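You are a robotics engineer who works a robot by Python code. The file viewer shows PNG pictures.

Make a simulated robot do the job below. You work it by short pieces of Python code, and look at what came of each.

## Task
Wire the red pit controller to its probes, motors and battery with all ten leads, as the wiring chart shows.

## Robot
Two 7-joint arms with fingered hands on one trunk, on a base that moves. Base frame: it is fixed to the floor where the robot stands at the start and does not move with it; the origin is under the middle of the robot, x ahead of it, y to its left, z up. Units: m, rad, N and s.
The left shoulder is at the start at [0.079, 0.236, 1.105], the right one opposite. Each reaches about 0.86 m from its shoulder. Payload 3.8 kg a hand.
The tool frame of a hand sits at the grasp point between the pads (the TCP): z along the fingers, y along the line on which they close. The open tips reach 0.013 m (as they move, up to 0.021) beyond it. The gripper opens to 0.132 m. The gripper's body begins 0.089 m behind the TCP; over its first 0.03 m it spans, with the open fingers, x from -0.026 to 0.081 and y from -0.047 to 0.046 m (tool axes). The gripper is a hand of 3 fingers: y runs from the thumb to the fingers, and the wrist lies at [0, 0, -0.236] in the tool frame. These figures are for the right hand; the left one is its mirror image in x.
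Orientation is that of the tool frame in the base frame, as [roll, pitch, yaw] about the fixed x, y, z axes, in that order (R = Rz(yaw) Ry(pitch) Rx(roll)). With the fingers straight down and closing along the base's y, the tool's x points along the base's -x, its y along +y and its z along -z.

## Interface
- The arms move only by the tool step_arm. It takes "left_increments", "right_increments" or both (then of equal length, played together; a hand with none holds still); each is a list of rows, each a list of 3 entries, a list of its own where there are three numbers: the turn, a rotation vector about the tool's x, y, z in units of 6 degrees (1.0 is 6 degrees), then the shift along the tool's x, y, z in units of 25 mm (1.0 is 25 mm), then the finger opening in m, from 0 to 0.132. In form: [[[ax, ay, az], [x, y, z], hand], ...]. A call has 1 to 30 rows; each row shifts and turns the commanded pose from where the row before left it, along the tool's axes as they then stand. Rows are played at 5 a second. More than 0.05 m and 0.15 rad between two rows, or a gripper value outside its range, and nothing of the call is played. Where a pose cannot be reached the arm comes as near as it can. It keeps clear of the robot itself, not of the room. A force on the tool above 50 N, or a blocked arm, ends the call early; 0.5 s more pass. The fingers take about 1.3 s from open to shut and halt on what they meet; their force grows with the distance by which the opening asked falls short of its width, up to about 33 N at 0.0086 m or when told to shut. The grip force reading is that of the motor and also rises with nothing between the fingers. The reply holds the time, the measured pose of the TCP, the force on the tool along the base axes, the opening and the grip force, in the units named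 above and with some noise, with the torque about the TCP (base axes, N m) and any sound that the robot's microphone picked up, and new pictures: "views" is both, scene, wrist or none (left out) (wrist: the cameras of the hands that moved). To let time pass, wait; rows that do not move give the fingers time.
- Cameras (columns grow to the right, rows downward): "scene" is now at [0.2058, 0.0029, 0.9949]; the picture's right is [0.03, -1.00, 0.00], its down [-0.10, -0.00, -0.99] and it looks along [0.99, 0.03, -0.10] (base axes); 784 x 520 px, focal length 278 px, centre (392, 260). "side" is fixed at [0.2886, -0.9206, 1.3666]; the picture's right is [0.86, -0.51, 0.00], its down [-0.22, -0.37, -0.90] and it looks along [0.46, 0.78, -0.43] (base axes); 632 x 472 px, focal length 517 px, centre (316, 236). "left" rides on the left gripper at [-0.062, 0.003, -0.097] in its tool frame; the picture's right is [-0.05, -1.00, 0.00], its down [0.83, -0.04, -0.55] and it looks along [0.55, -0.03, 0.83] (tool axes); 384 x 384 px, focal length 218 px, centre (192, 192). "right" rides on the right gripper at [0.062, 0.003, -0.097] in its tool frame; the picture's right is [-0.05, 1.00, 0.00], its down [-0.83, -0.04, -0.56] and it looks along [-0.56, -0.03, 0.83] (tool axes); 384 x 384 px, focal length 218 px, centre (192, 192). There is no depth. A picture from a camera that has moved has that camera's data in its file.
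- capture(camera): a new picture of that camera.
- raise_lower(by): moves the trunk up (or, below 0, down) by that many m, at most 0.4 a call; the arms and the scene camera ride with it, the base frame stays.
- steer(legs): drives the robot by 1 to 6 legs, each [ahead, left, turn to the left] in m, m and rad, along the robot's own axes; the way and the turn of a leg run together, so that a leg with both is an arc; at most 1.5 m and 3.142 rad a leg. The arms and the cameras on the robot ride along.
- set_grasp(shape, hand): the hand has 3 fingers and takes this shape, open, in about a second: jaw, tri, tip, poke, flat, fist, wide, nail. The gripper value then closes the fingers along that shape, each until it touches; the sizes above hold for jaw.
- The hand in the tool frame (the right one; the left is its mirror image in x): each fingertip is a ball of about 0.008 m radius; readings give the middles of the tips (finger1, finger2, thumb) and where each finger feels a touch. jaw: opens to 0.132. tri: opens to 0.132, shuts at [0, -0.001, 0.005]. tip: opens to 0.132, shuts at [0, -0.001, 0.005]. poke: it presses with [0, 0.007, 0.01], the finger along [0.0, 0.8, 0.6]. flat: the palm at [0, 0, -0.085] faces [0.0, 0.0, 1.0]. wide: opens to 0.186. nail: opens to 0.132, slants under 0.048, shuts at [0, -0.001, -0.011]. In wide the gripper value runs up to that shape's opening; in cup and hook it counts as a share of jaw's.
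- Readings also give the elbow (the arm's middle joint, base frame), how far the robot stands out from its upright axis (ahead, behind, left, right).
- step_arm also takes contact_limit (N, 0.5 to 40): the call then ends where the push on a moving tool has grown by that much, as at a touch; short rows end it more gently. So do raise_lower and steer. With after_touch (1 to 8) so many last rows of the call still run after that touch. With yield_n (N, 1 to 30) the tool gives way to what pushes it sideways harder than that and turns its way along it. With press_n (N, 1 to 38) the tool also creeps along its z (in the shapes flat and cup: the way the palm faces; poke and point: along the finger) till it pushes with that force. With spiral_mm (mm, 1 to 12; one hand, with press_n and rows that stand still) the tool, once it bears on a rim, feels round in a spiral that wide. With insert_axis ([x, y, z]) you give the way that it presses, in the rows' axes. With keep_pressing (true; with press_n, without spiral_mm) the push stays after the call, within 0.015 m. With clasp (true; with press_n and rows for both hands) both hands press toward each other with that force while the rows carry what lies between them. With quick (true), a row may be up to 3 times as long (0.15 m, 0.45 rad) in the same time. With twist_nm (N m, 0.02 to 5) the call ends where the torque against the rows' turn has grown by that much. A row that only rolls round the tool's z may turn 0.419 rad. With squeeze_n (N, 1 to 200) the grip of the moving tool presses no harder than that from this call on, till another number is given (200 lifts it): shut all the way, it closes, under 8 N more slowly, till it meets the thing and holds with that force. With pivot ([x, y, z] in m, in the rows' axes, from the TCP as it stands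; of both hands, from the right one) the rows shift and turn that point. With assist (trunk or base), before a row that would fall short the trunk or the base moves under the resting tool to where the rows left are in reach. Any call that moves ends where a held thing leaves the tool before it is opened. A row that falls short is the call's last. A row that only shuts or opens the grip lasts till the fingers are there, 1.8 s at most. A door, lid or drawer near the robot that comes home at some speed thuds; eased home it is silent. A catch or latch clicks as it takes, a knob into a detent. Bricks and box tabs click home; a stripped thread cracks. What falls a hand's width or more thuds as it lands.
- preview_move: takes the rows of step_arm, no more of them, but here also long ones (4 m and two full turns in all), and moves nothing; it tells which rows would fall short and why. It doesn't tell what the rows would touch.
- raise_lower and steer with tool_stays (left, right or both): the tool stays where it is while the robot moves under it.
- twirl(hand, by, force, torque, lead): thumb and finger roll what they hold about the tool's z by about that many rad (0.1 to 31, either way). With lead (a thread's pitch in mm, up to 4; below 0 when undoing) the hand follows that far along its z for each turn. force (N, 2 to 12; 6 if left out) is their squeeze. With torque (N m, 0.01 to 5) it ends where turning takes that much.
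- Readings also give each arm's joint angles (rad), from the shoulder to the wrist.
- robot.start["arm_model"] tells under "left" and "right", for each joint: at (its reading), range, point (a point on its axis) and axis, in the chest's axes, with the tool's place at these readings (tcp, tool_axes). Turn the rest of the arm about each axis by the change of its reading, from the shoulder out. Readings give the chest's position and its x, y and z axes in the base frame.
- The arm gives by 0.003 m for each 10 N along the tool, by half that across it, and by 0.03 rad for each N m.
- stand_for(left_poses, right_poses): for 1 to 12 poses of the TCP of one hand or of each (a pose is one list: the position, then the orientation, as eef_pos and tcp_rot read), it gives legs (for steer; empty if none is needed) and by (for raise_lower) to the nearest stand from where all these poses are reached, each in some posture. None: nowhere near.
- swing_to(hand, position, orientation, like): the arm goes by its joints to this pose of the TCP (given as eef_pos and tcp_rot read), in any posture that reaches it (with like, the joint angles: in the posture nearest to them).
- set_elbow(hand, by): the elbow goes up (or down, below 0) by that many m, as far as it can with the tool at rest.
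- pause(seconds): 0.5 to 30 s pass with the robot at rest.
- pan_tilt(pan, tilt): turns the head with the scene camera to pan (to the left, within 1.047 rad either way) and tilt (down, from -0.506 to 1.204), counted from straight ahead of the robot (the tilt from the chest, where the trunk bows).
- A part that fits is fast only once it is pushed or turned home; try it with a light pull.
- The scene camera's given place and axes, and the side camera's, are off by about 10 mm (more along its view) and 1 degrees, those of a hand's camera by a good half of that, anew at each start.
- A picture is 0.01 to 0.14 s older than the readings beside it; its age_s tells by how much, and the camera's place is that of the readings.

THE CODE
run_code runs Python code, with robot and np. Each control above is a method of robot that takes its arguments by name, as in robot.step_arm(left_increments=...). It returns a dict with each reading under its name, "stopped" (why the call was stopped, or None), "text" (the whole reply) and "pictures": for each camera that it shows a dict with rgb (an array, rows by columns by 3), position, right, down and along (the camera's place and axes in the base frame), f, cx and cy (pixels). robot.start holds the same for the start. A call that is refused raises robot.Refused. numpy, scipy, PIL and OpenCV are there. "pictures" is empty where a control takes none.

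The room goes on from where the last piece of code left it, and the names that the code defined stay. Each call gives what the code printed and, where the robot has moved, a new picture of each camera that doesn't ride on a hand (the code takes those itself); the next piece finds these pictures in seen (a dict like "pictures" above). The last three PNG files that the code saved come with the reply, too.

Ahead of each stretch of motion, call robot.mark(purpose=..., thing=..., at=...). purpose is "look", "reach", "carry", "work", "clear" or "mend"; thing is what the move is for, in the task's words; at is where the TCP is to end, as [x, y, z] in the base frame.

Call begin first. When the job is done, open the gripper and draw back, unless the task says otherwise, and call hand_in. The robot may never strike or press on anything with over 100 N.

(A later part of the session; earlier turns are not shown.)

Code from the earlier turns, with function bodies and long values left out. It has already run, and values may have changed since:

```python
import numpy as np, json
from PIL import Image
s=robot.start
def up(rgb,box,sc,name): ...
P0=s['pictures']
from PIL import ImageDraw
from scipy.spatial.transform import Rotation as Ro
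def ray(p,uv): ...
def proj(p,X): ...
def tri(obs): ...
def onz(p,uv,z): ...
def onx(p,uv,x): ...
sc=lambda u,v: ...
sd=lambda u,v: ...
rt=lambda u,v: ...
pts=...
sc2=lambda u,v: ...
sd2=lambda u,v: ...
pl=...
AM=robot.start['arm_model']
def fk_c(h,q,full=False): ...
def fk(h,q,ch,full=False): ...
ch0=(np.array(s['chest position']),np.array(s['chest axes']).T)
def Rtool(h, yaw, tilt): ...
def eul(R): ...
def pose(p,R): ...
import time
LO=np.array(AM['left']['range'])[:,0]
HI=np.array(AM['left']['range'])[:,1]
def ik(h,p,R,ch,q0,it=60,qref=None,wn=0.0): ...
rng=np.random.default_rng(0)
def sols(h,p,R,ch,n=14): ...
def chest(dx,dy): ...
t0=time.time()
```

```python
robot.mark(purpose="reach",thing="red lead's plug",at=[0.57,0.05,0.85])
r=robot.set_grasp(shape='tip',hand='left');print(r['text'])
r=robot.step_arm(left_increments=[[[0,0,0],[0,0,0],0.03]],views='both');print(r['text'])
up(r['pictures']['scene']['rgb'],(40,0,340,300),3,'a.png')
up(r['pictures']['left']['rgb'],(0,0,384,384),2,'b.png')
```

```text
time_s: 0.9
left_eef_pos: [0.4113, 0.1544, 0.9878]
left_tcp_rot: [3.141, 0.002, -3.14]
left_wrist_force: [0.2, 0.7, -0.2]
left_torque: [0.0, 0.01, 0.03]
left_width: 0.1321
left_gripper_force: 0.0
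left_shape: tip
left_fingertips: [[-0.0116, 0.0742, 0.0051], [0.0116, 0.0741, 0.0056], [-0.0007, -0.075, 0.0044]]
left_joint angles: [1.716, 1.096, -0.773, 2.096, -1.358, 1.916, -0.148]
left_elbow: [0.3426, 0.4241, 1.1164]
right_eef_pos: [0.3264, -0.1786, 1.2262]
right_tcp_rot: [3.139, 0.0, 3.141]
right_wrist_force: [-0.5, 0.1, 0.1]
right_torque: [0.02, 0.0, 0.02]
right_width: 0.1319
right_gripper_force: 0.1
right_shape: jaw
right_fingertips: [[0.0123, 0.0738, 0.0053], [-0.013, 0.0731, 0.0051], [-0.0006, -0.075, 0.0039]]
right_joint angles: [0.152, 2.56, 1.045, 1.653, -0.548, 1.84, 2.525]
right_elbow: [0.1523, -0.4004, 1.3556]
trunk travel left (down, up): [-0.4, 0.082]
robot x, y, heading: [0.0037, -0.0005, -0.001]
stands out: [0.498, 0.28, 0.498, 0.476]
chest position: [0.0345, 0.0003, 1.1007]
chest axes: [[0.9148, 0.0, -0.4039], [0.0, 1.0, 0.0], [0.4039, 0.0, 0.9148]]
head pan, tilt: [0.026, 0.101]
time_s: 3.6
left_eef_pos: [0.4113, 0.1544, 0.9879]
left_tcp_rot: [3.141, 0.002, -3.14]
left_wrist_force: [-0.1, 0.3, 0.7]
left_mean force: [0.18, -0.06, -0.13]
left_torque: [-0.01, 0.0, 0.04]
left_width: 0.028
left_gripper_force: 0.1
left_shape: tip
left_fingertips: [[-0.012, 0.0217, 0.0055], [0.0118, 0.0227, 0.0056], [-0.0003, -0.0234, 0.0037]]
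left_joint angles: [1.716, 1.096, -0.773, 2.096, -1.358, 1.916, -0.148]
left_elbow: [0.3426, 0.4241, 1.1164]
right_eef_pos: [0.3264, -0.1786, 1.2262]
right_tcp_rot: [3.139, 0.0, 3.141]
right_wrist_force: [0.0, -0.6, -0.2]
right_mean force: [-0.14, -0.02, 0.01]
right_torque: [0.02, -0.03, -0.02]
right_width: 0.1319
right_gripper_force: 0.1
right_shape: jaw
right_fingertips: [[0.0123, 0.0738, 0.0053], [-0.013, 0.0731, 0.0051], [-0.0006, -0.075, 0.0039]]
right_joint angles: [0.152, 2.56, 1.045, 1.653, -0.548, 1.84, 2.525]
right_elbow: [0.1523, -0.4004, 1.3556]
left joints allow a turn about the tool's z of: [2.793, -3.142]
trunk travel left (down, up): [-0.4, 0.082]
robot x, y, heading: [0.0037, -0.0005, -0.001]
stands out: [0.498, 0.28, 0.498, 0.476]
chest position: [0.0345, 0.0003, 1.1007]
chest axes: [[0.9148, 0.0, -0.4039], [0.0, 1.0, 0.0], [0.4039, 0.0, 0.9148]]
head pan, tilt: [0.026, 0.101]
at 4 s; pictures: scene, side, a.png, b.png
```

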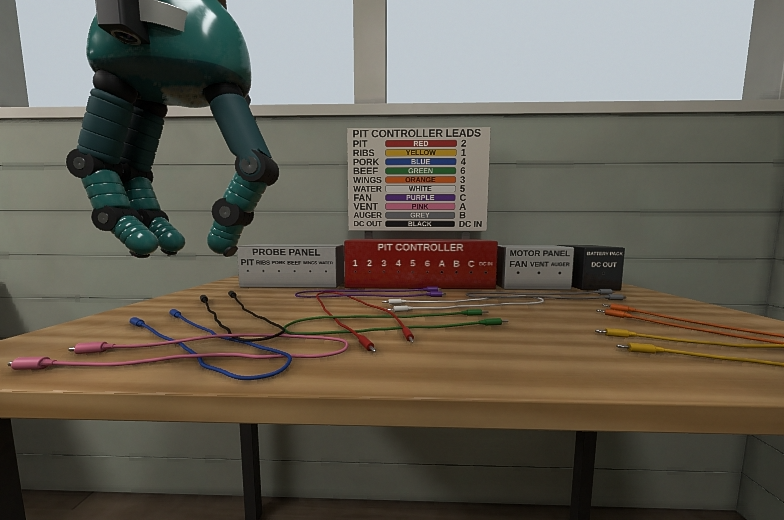

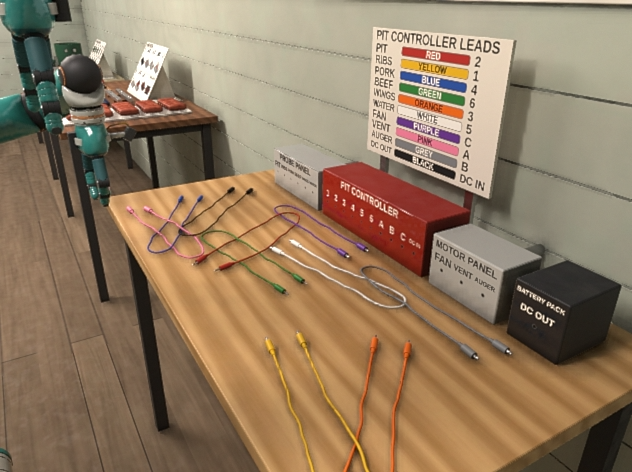

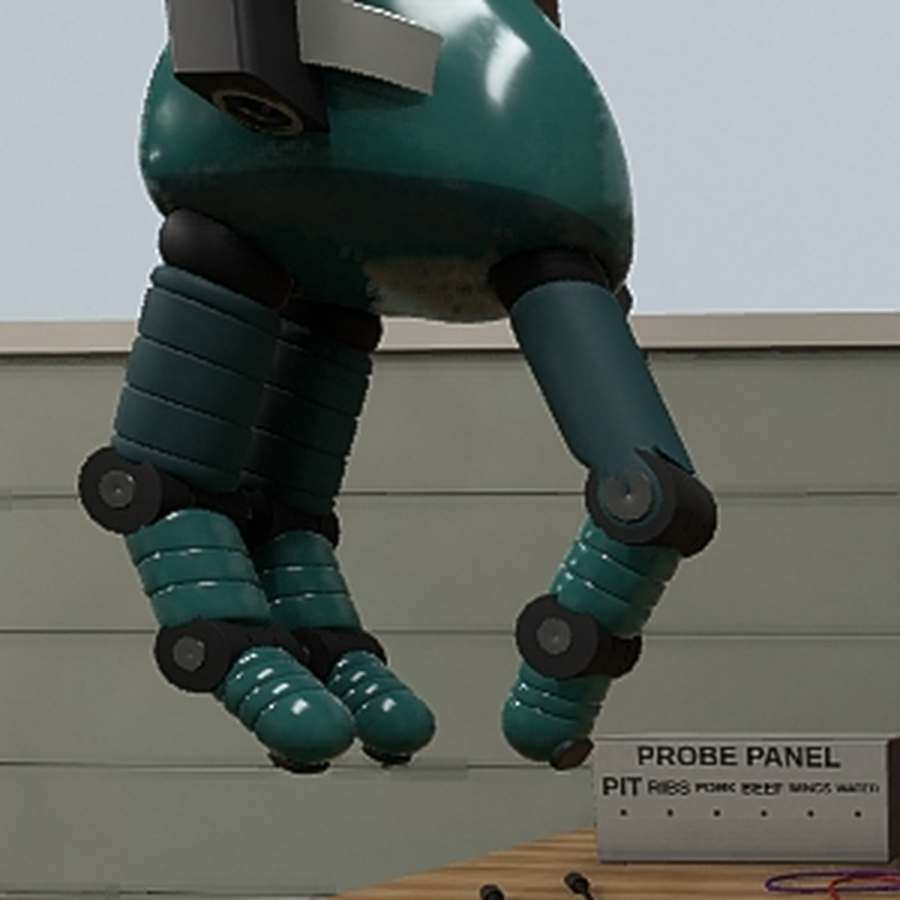

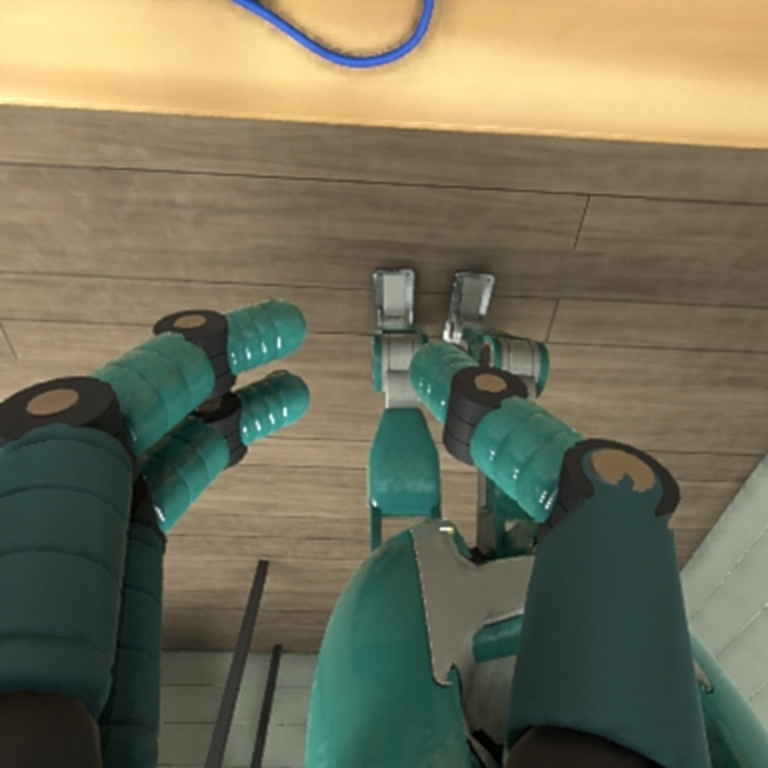

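```python
def cap(c,n=6):
    ps=[robot.capture(camera=c)['pictures'][c] for i in range(n)]
    p=dict(ps[-1]);p['rgb']=np.mean([q['rgb'].astype(float) for q in ps],0)
    for k in('position','right','down','along'):p[k]=np.mean([q[k] for q in ps],0)
    return p
S0=cap('scene',8);D0=cap('side',8);Rc0=cap('right',8)
def zoom(p,box,sc,name=None,grid=10,gain=1.0,marks=None):
    im=Image.fromarray(np.clip(np.asarray(p['rgb'])*gain,0,255).astype('uint8')).crop(box)
    im=im.resize((int(im.width*sc),int(im.height*sc)),Image.BICUBIC);d=ImageDraw.Draw(im)
    if grid:
        for u in range(int(np.ceil(box[0]/grid))*grid,box[2],grid):
            x=(u-box[0])*sc;d.line([x,0,x,6],fill=(0,255,255));d.text((x+2,5),str(u),fill=(0,255,255))
        for v in range(int(np.ceil(box[1]/grid))*grid,box[3],grid):
            y=(v-box[1])*sc;d.line([0,y,6,y],fill=(0,255,255));d.text((8,y-5),str(v),fill=(0,255,255))
    for m in (marks or []):
        x=(m[0]-box[0])*sc;y=(m[1]-box[1])*sc;c=m[2] if len(m)>2 else (0,255,0)
        d.line([x-5,y,x+5,y],fill=c);d.line([x,y-5,x,y+5],fill=c)
    if name: im.save(name)
    return im
def sheet(ims,name,cols=2):
    w=max(i.width for i in ims);h=max(i.height for i in ims);rows=(len(ims)+cols-1)//cols
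    S=Image.new('RGB',(w*cols,h*rows))
    for k,i in enumerate(ims):S.paste(i,((k%cols)*w,(k//cols)*h))
    S.save(name)
sheet([zoom(S0,(0,335,130,380),10,gain=1.4),zoom(S0,(585,300,715,360),10,gain=1.4)],'a.png',1)
zoom(S0,(150,280,450,390),5,'b.png',20,1.4)
```

```text
at 4 s; pictures: a.png, b.png
```

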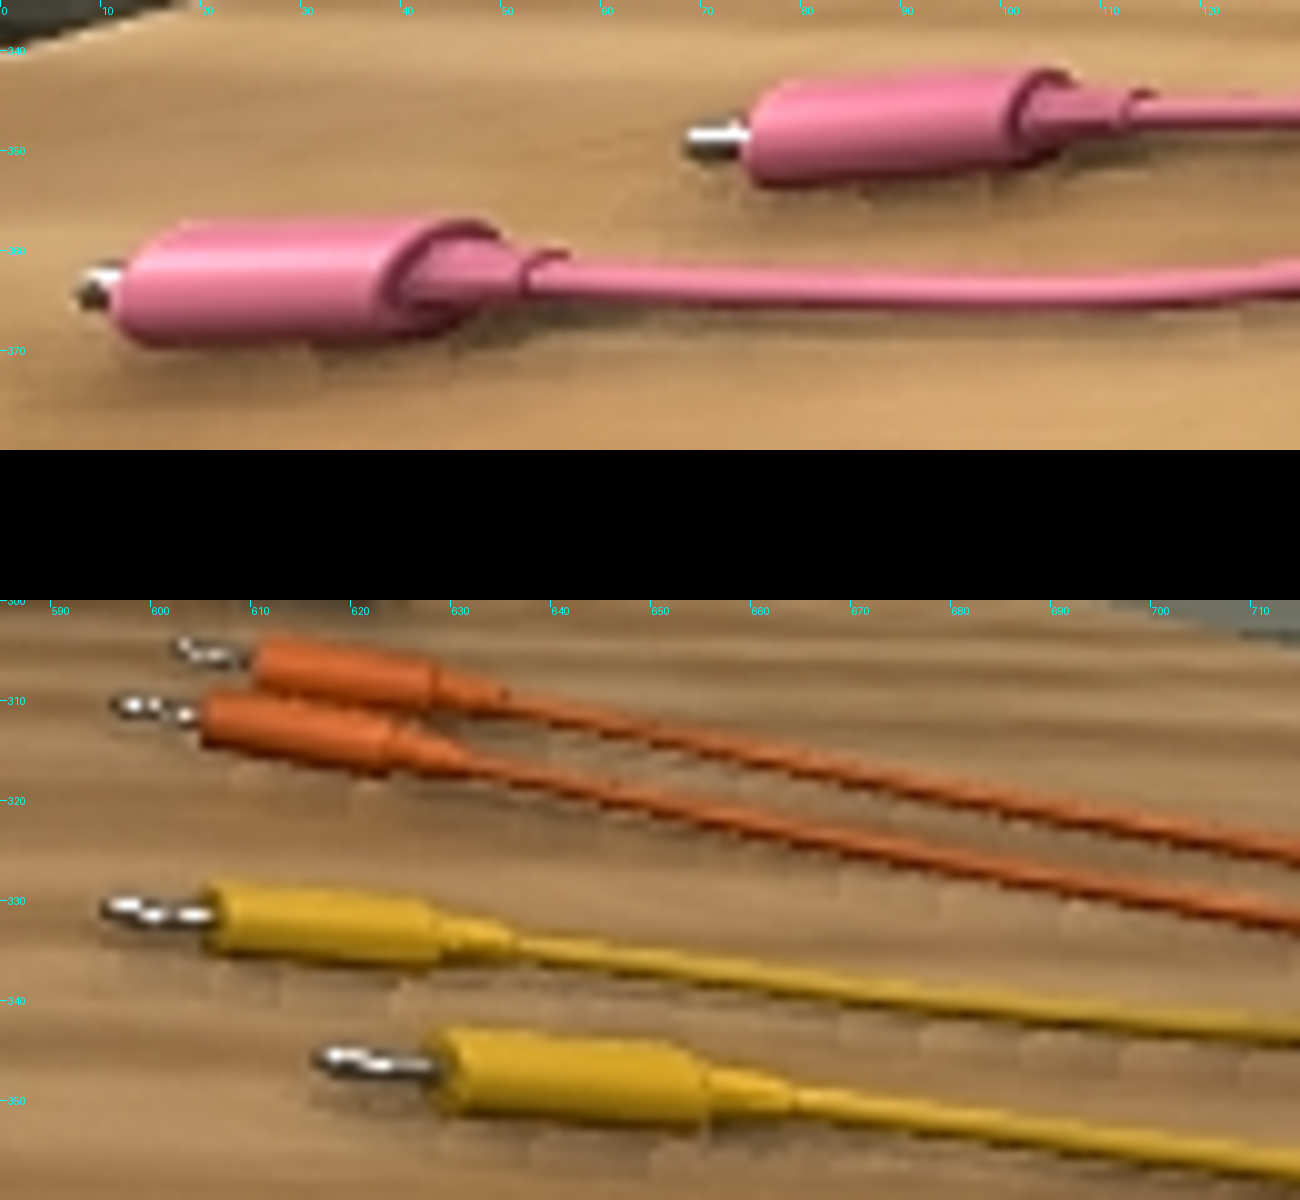

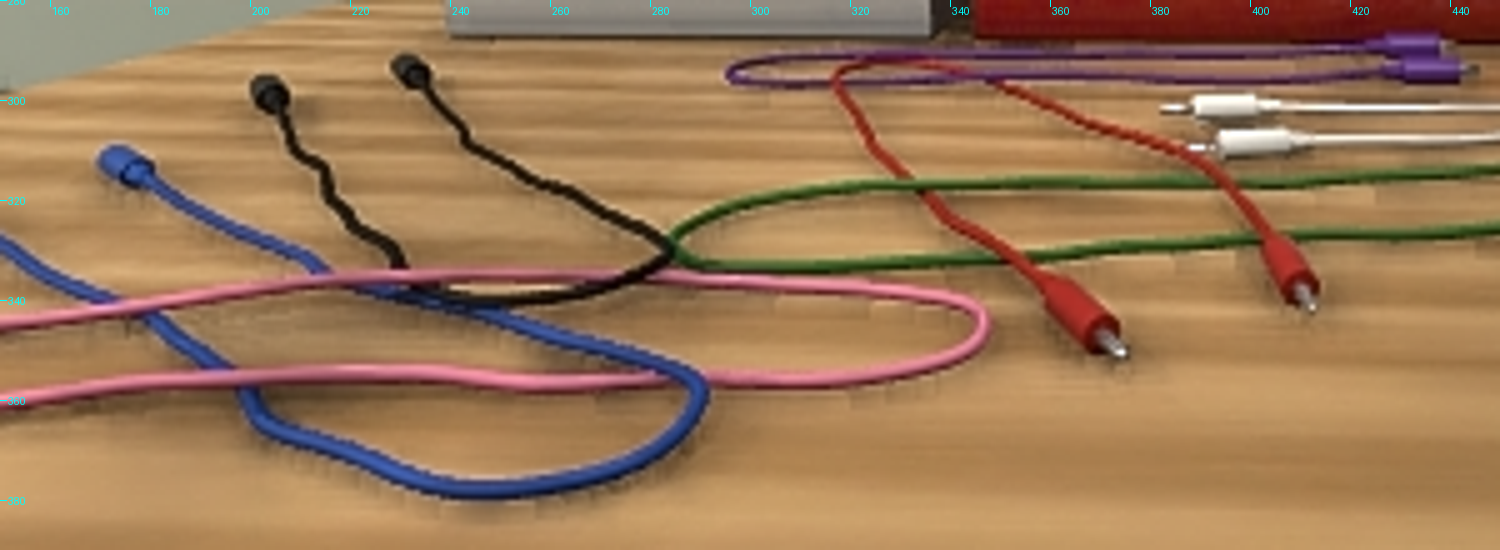

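```python
Lc0=cap('left',4); r_before=r
robot.mark(purpose="reach",thing="red lead's plug",at=[0.64,0.154,0.988])
r=robot.steer(legs=[[0.23,0,0]]);print(r['text'])
Lc1=cap('left',4);Rc1=cap('right',4);S1=cap('scene',4)
sheet([zoom(Lc1,(0,0,384,384),2,grid=50),zoom(Rc1,(0,0,384,384),2,grid=50)],'a.png')
```

```text
time_s: 5.9
left_eef_pos: [0.6417, 0.1559, 0.9872]
left_tcp_rot: [3.141, 0.003, -3.14]
left_wrist_force: [-0.1, -0.2, 0.8]
left_torque: [0.0, -0.01, 0.01]
left_width: 0.0291
left_gripper_force: 0.0
left_shape: tip
left_fingertips: [[-0.0124, 0.0228, 0.0051], [0.0115, 0.023, 0.0048], [-0.0003, -0.0239, 0.0035]]
left_joint angles: [1.716, 1.096, -0.773, 2.096, -1.358, 1.916, -0.148]
left_elbow: [0.5722, 0.4261, 1.1192]
right_eef_pos: [0.5575, -0.1774, 1.226]
right_tcp_rot: [3.139, 0.002, -3.141]
right_wrist_force: [-0.7, 0.2, 0.3]
right_torque: [-0.02, -0.02, 0.02]
right_width: 0.1319
right_gripper_force: 0.1
right_shape: jaw
right_fingertips: [[0.0123, 0.0738, 0.0053], [-0.013, 0.0731, 0.0051], [-0.0006, -0.075, 0.0039]]
right_joint angles: [0.152, 2.56, 1.045, 1.653, -0.548, 1.84, 2.525]
right_elbow: [0.3832, -0.3957, 1.3601]
trunk travel left (down, up): [-0.4, 0.082]
robot x, y, heading: [0.2317, -0.0004, 0.009]
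stands out: [0.498, 0.28, 0.498, 0.476]
chest position: [0.2638, -0.0001, 1.1001]
chest axes: [[0.915, 0.0013, -0.4035], [-0.0014, 1.0, 0.0], [0.4035, 0.0006, 0.915]]
head pan, tilt: [0.026, 0.101]
at 6 s; pictures: scene, side, a.png
```

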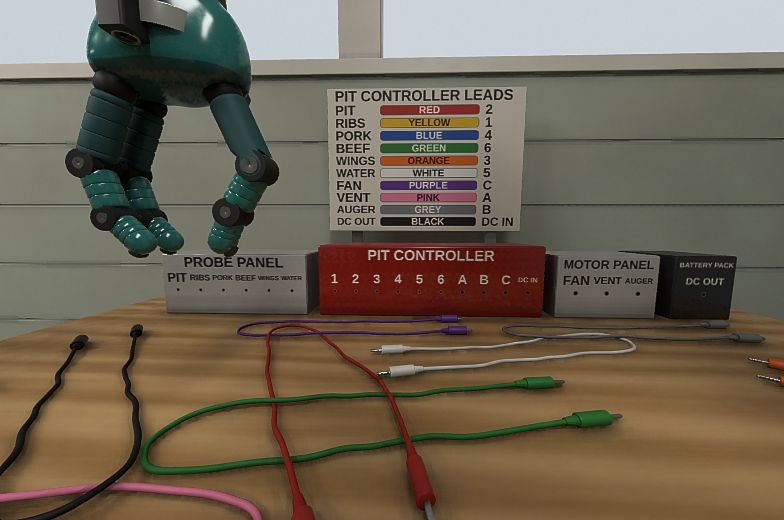

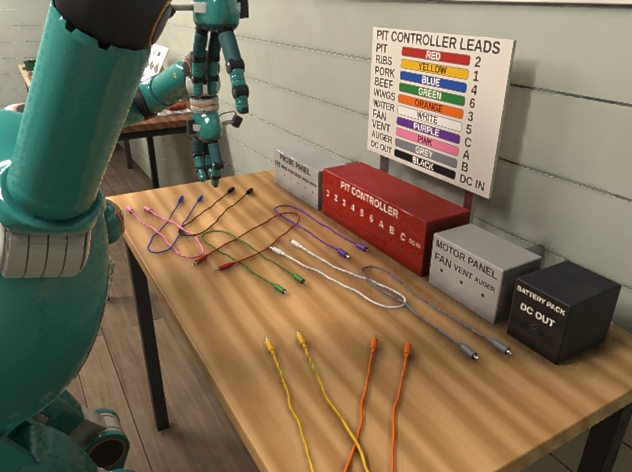

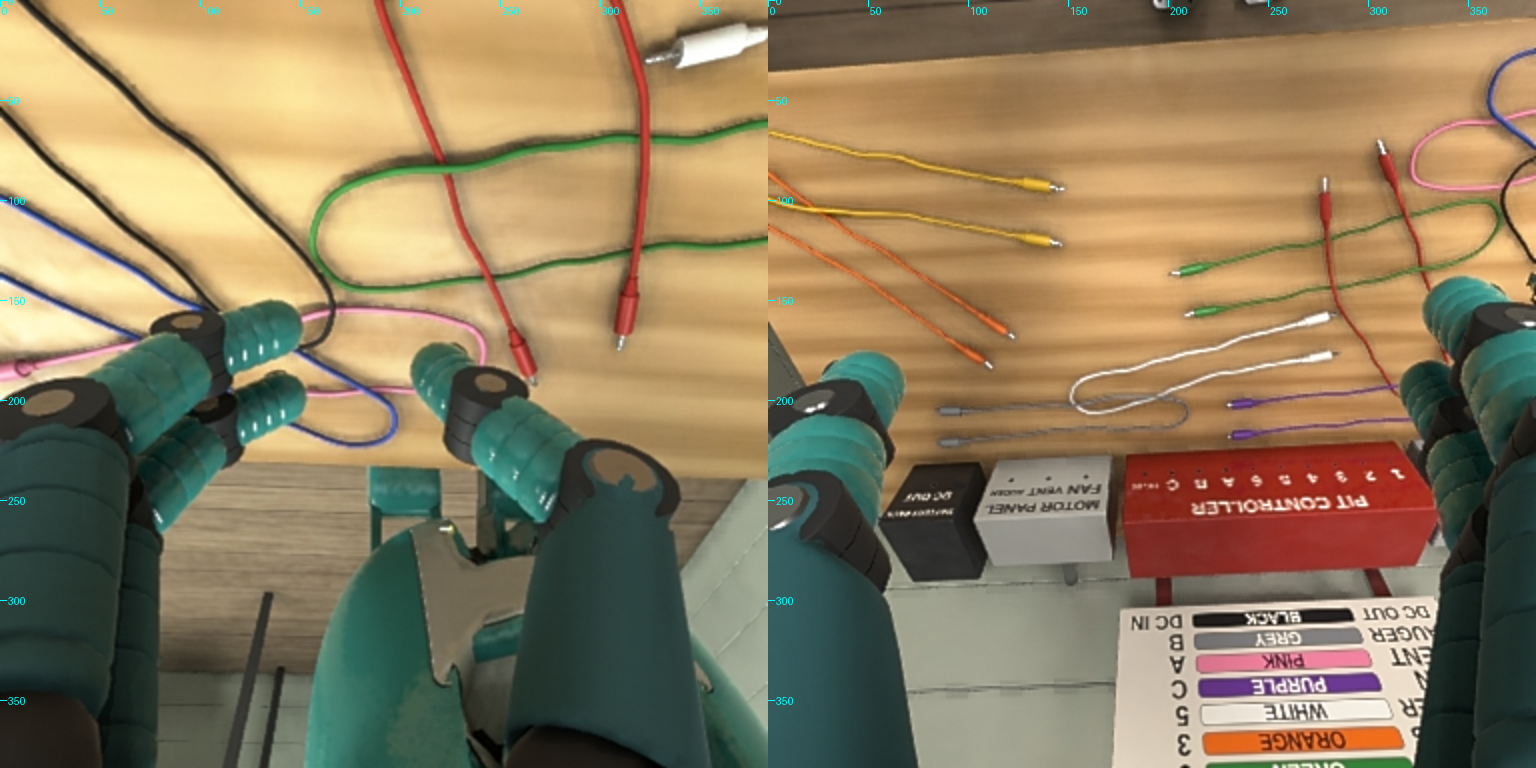

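```python
sheet([zoom(S1,(160,260,450,305),5,grid=20,gain=1.5),zoom(S1,(440,260,730,305),5,grid=20,gain=1.5),zoom(Rc1,(60,225,350,270),5,grid=20,gain=1.2)],'a.png',1)
rL=r
def pose_of(r,h): return np.array(r[h+'_eef_pos']),Ro.from_euler('xyz',r[h+'_tcp_rot']).as_matrix()
def t2b(r,h,v):
    p,R=pose_of(r,h);return p+np.array(v)@R.T
mk=[tuple(proj(Lc1,t2b(r,'left',t))) for t in r['left_fingertips']]
mk2=[tuple(proj(Rc1,t2b(r,'right',t))) for t in r['right_fingertips']]
print(mk,mk2)
sheet([zoom(Lc1,(100,130,340,220),6,marks=mk),zoom(Lc1,(280,0,384,50),8),zoom(Rc1,(10,120,384,220),3.8,marks=mk2,grid=20)],'b.png',1)
```

```text
[(np.float64(149.27388968893925), np.float64(161.3877563359069)), (np.float64(151.19909303480736), np.float64(199.4760196563116)), (np.float64(236.19412575059732), np.float64(186.86370227954075))] [(np.float64(333.7120865563951), np.float64(155.0611827504872)), (np.float64(319.0839398032925), np.float64(195.7730871206905)), (np.float64(57.7733730321624), np.float64(189.61254333284418))]
at 6 s; pictures: a.png, b.png
```

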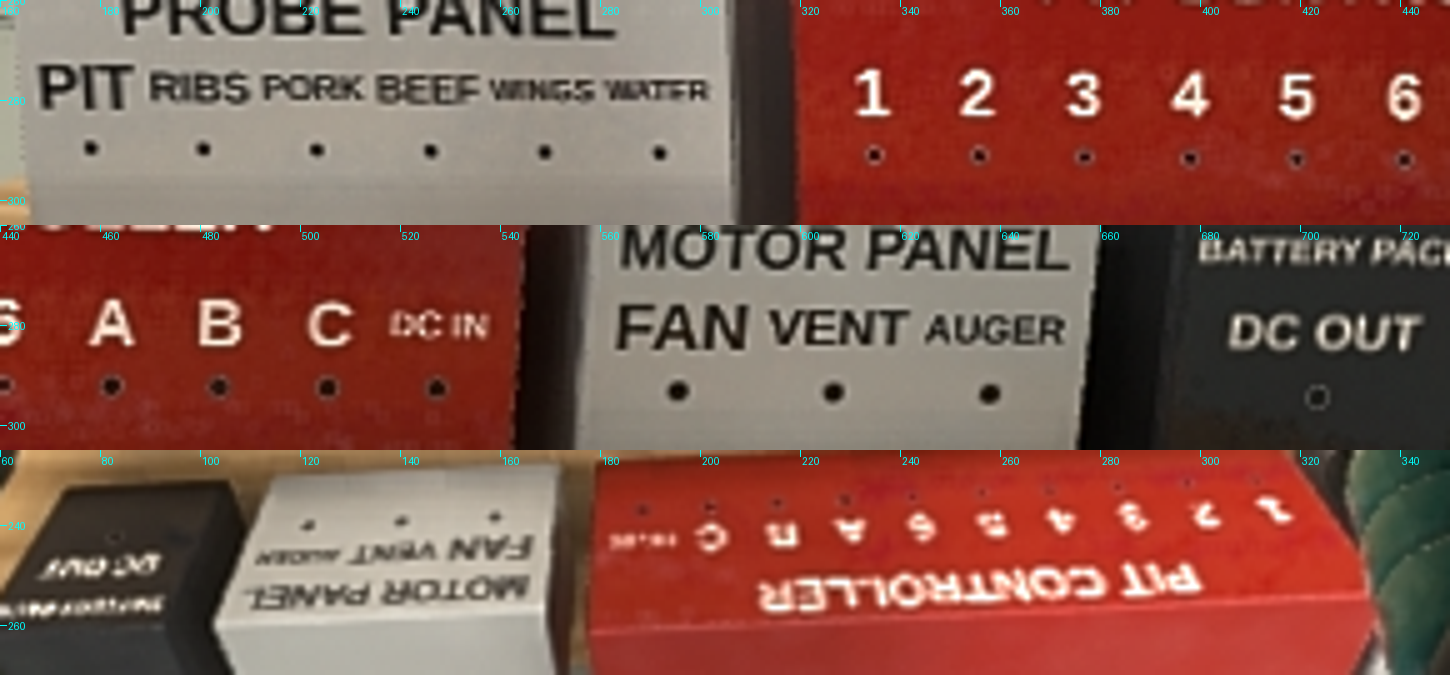

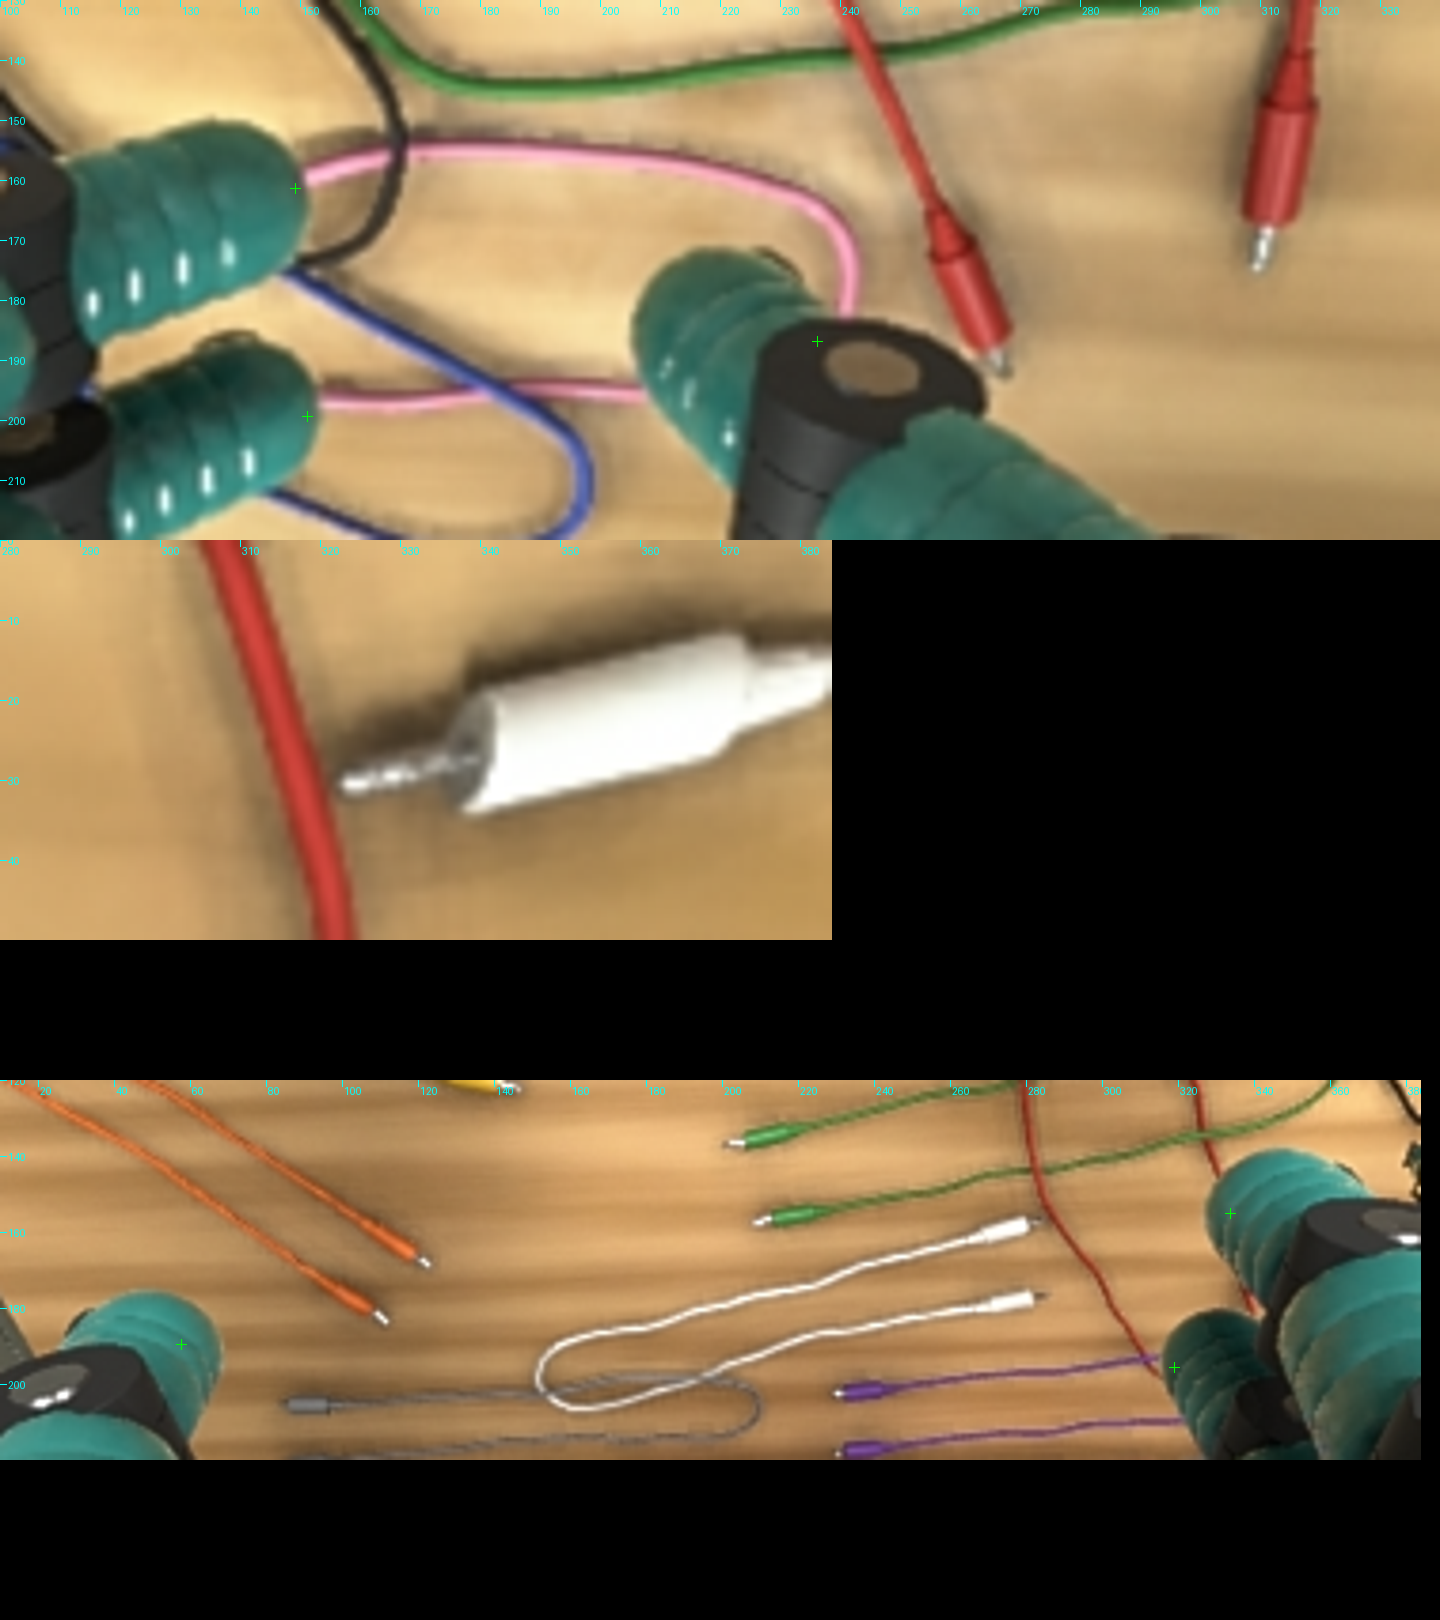

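```python
import cv2
from scipy import ndimage as ndi
CAL={c:np.zeros(6) for c in('scene','side','left','right')}
def corr(p,c,x=None):
    x=CAL[c] if x is None else x
    R=np.stack([p['right'],p['down'],p['along']],1).astype(float)
    U,_,Vt=np.linalg.svd(R);R=U@Vt
    R2=R@Ro.from_rotvec(x[3:6]).as_matrix()
    q=dict(p);q['position']=np.array(p['position'])+R@x[:3];q['right'],q['down'],q['along']=R2.T
    return q
def samp(img,uv):
    uv=np.asarray(uv);return ndi.map_coordinates(img,[uv[...,1]-0.5,uv[...,0]-0.5],order=1,mode='nearest')
# ---- sockets
NAMES=['PIT','RIBS','PORK','BEEF','WINGS','WATER','1','2','3','4','5','6','A','B','C','DCIN','FAN','VENT','AUGER','DCOUT']
def hole_fit(p,X,uv0,big,search=2.0):
    # dark disc of the socket's size on the wall plane; returns the pixel of its middle
    img=np.asarray(p['rgb'],float)[...,0]
    rr=0.0031 if big else 0.0021
    c=proj(p,X);A=np.stack([proj(p,X+[0,rr,0])-c,proj(p,X+[0,0,rr])-c],1)
    th=np.linspace(0,2*np.pi,24,endpoint=False);cs=np.stack([np.cos(th),np.sin(th)],1)@A.T
    nn=cs/np.linalg.norm(cs,axis=1)[:,None]
    inner=np.vstack([cs*0.3,cs*0.7]);outer=np.vstack([cs*1.15+nn*0.6,cs*1.15+nn*0.9])
    best=np.array(uv0,float)
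    for rad,st in((search,0.25),(0.3,0.05)):
        g=np.arange(-rad,rad+1e-6,st);G=best+np.stack(np.meshgrid(g,g),-1).reshape(-1,2)
        sc_=samp(img,G[:,None]+outer).mean(1)-samp(img,G[:,None]+inner).mean(1)
        best=G[np.argmax(sc_)]
    return best,sc_.max()
uS1=[178.2,200.8,223.4,246.2,269,292,334.8,355.8,377,398,419.3,440.8,462.3,483.8,505.6,527.4,575.7,606.8,638,703.4]
vS1=[289.6,289.8,290,290.2,290.4,290.6,291,291.2,291.4,291.6,291.8,291.9,292.1,292.3,292.5,292.6,293.2,293.5,293.7,294.4]
BIG={n:(i>=12) for i,n in enumerate(NAMES)}
SO={n:onx(S1,(u,v),0.93) for n,u,v in zip(NAMES,uS1,vS1)}
VIEWS={'S0':(S0,'scene'),'S1':(S1,'scene'),'D0':(D0,'side'),'R0':(Rc0,'right'),'R1':(Rc1,'right'),'L1':(Lc1,'left')}
OBS=[]
def addholes(vn,anch,names,search=1.5,sig=0.3):
    p=VIEWS[vn][0];ks=list(anch);d=np.array([np.array(anch[k])-proj(p,SO[k]) for k in ks]);ys=np.array([SO[k][1] for k in ks]);o=np.argsort(ys);mk=[]
    for n in names:
        u0=proj(p,SO[n])+[np.interp(SO[n][1],ys[o],d[o,0]),np.interp(SO[n][1],ys[o],d[o,1])]
        uv,q=hole_fit(p,SO[n],u0,BIG[n],search);OBS.append((vn,n,uv,sig));mk.append(tuple(uv))
    return mk
m1=addholes('S1',{'PIT':(178.2,289.6),'DCOUT':(703.4,294.4)},NAMES)
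m2=addholes('S0',{'PIT':sc(80,545),'1':sc(456,548),'AUGER':sc(1171,552),'DCOUT':sc(1323,553)},NAMES)
m3=addholes('D0',{'PIT':sd(63,564),'WATER':sd(184,638),'1':sd(236,669),'DCIN':sd(537,851),'FAN':sd(635,911),'AUGER':sd(780,998),'DCOUT':sd(960,1107)},NAMES[2:],1.0,0.4)
m4=addholes('R1',{'DCOUT':(83,242.4),'AUGER':(121.5,240),'FAN':(159,238.4),'DCIN':(188.6,237),'1':(311.3,231)},NAMES[6:],1.0,0.4)
m5=addholes('R0',{'AUGER':rt(1044,578),'FAN':rt(1106,576)},NAMES[16:19],1.5,0.4)
sheet([zoom(S0,(235,262,620,282),4,marks=m2,grid=0,gain=1.4),zoom(D0,(270,160,550,335),4,marks=m3,grid=0),zoom(Rc1,(60,225,350,255),5,marks=m4,grid=0),zoom(Rc0,(90,270,330,300),6,marks=m5,grid=10)],'a.png',1)
```

```text
at 6 s; pictures: none, as the robot has not moved
```

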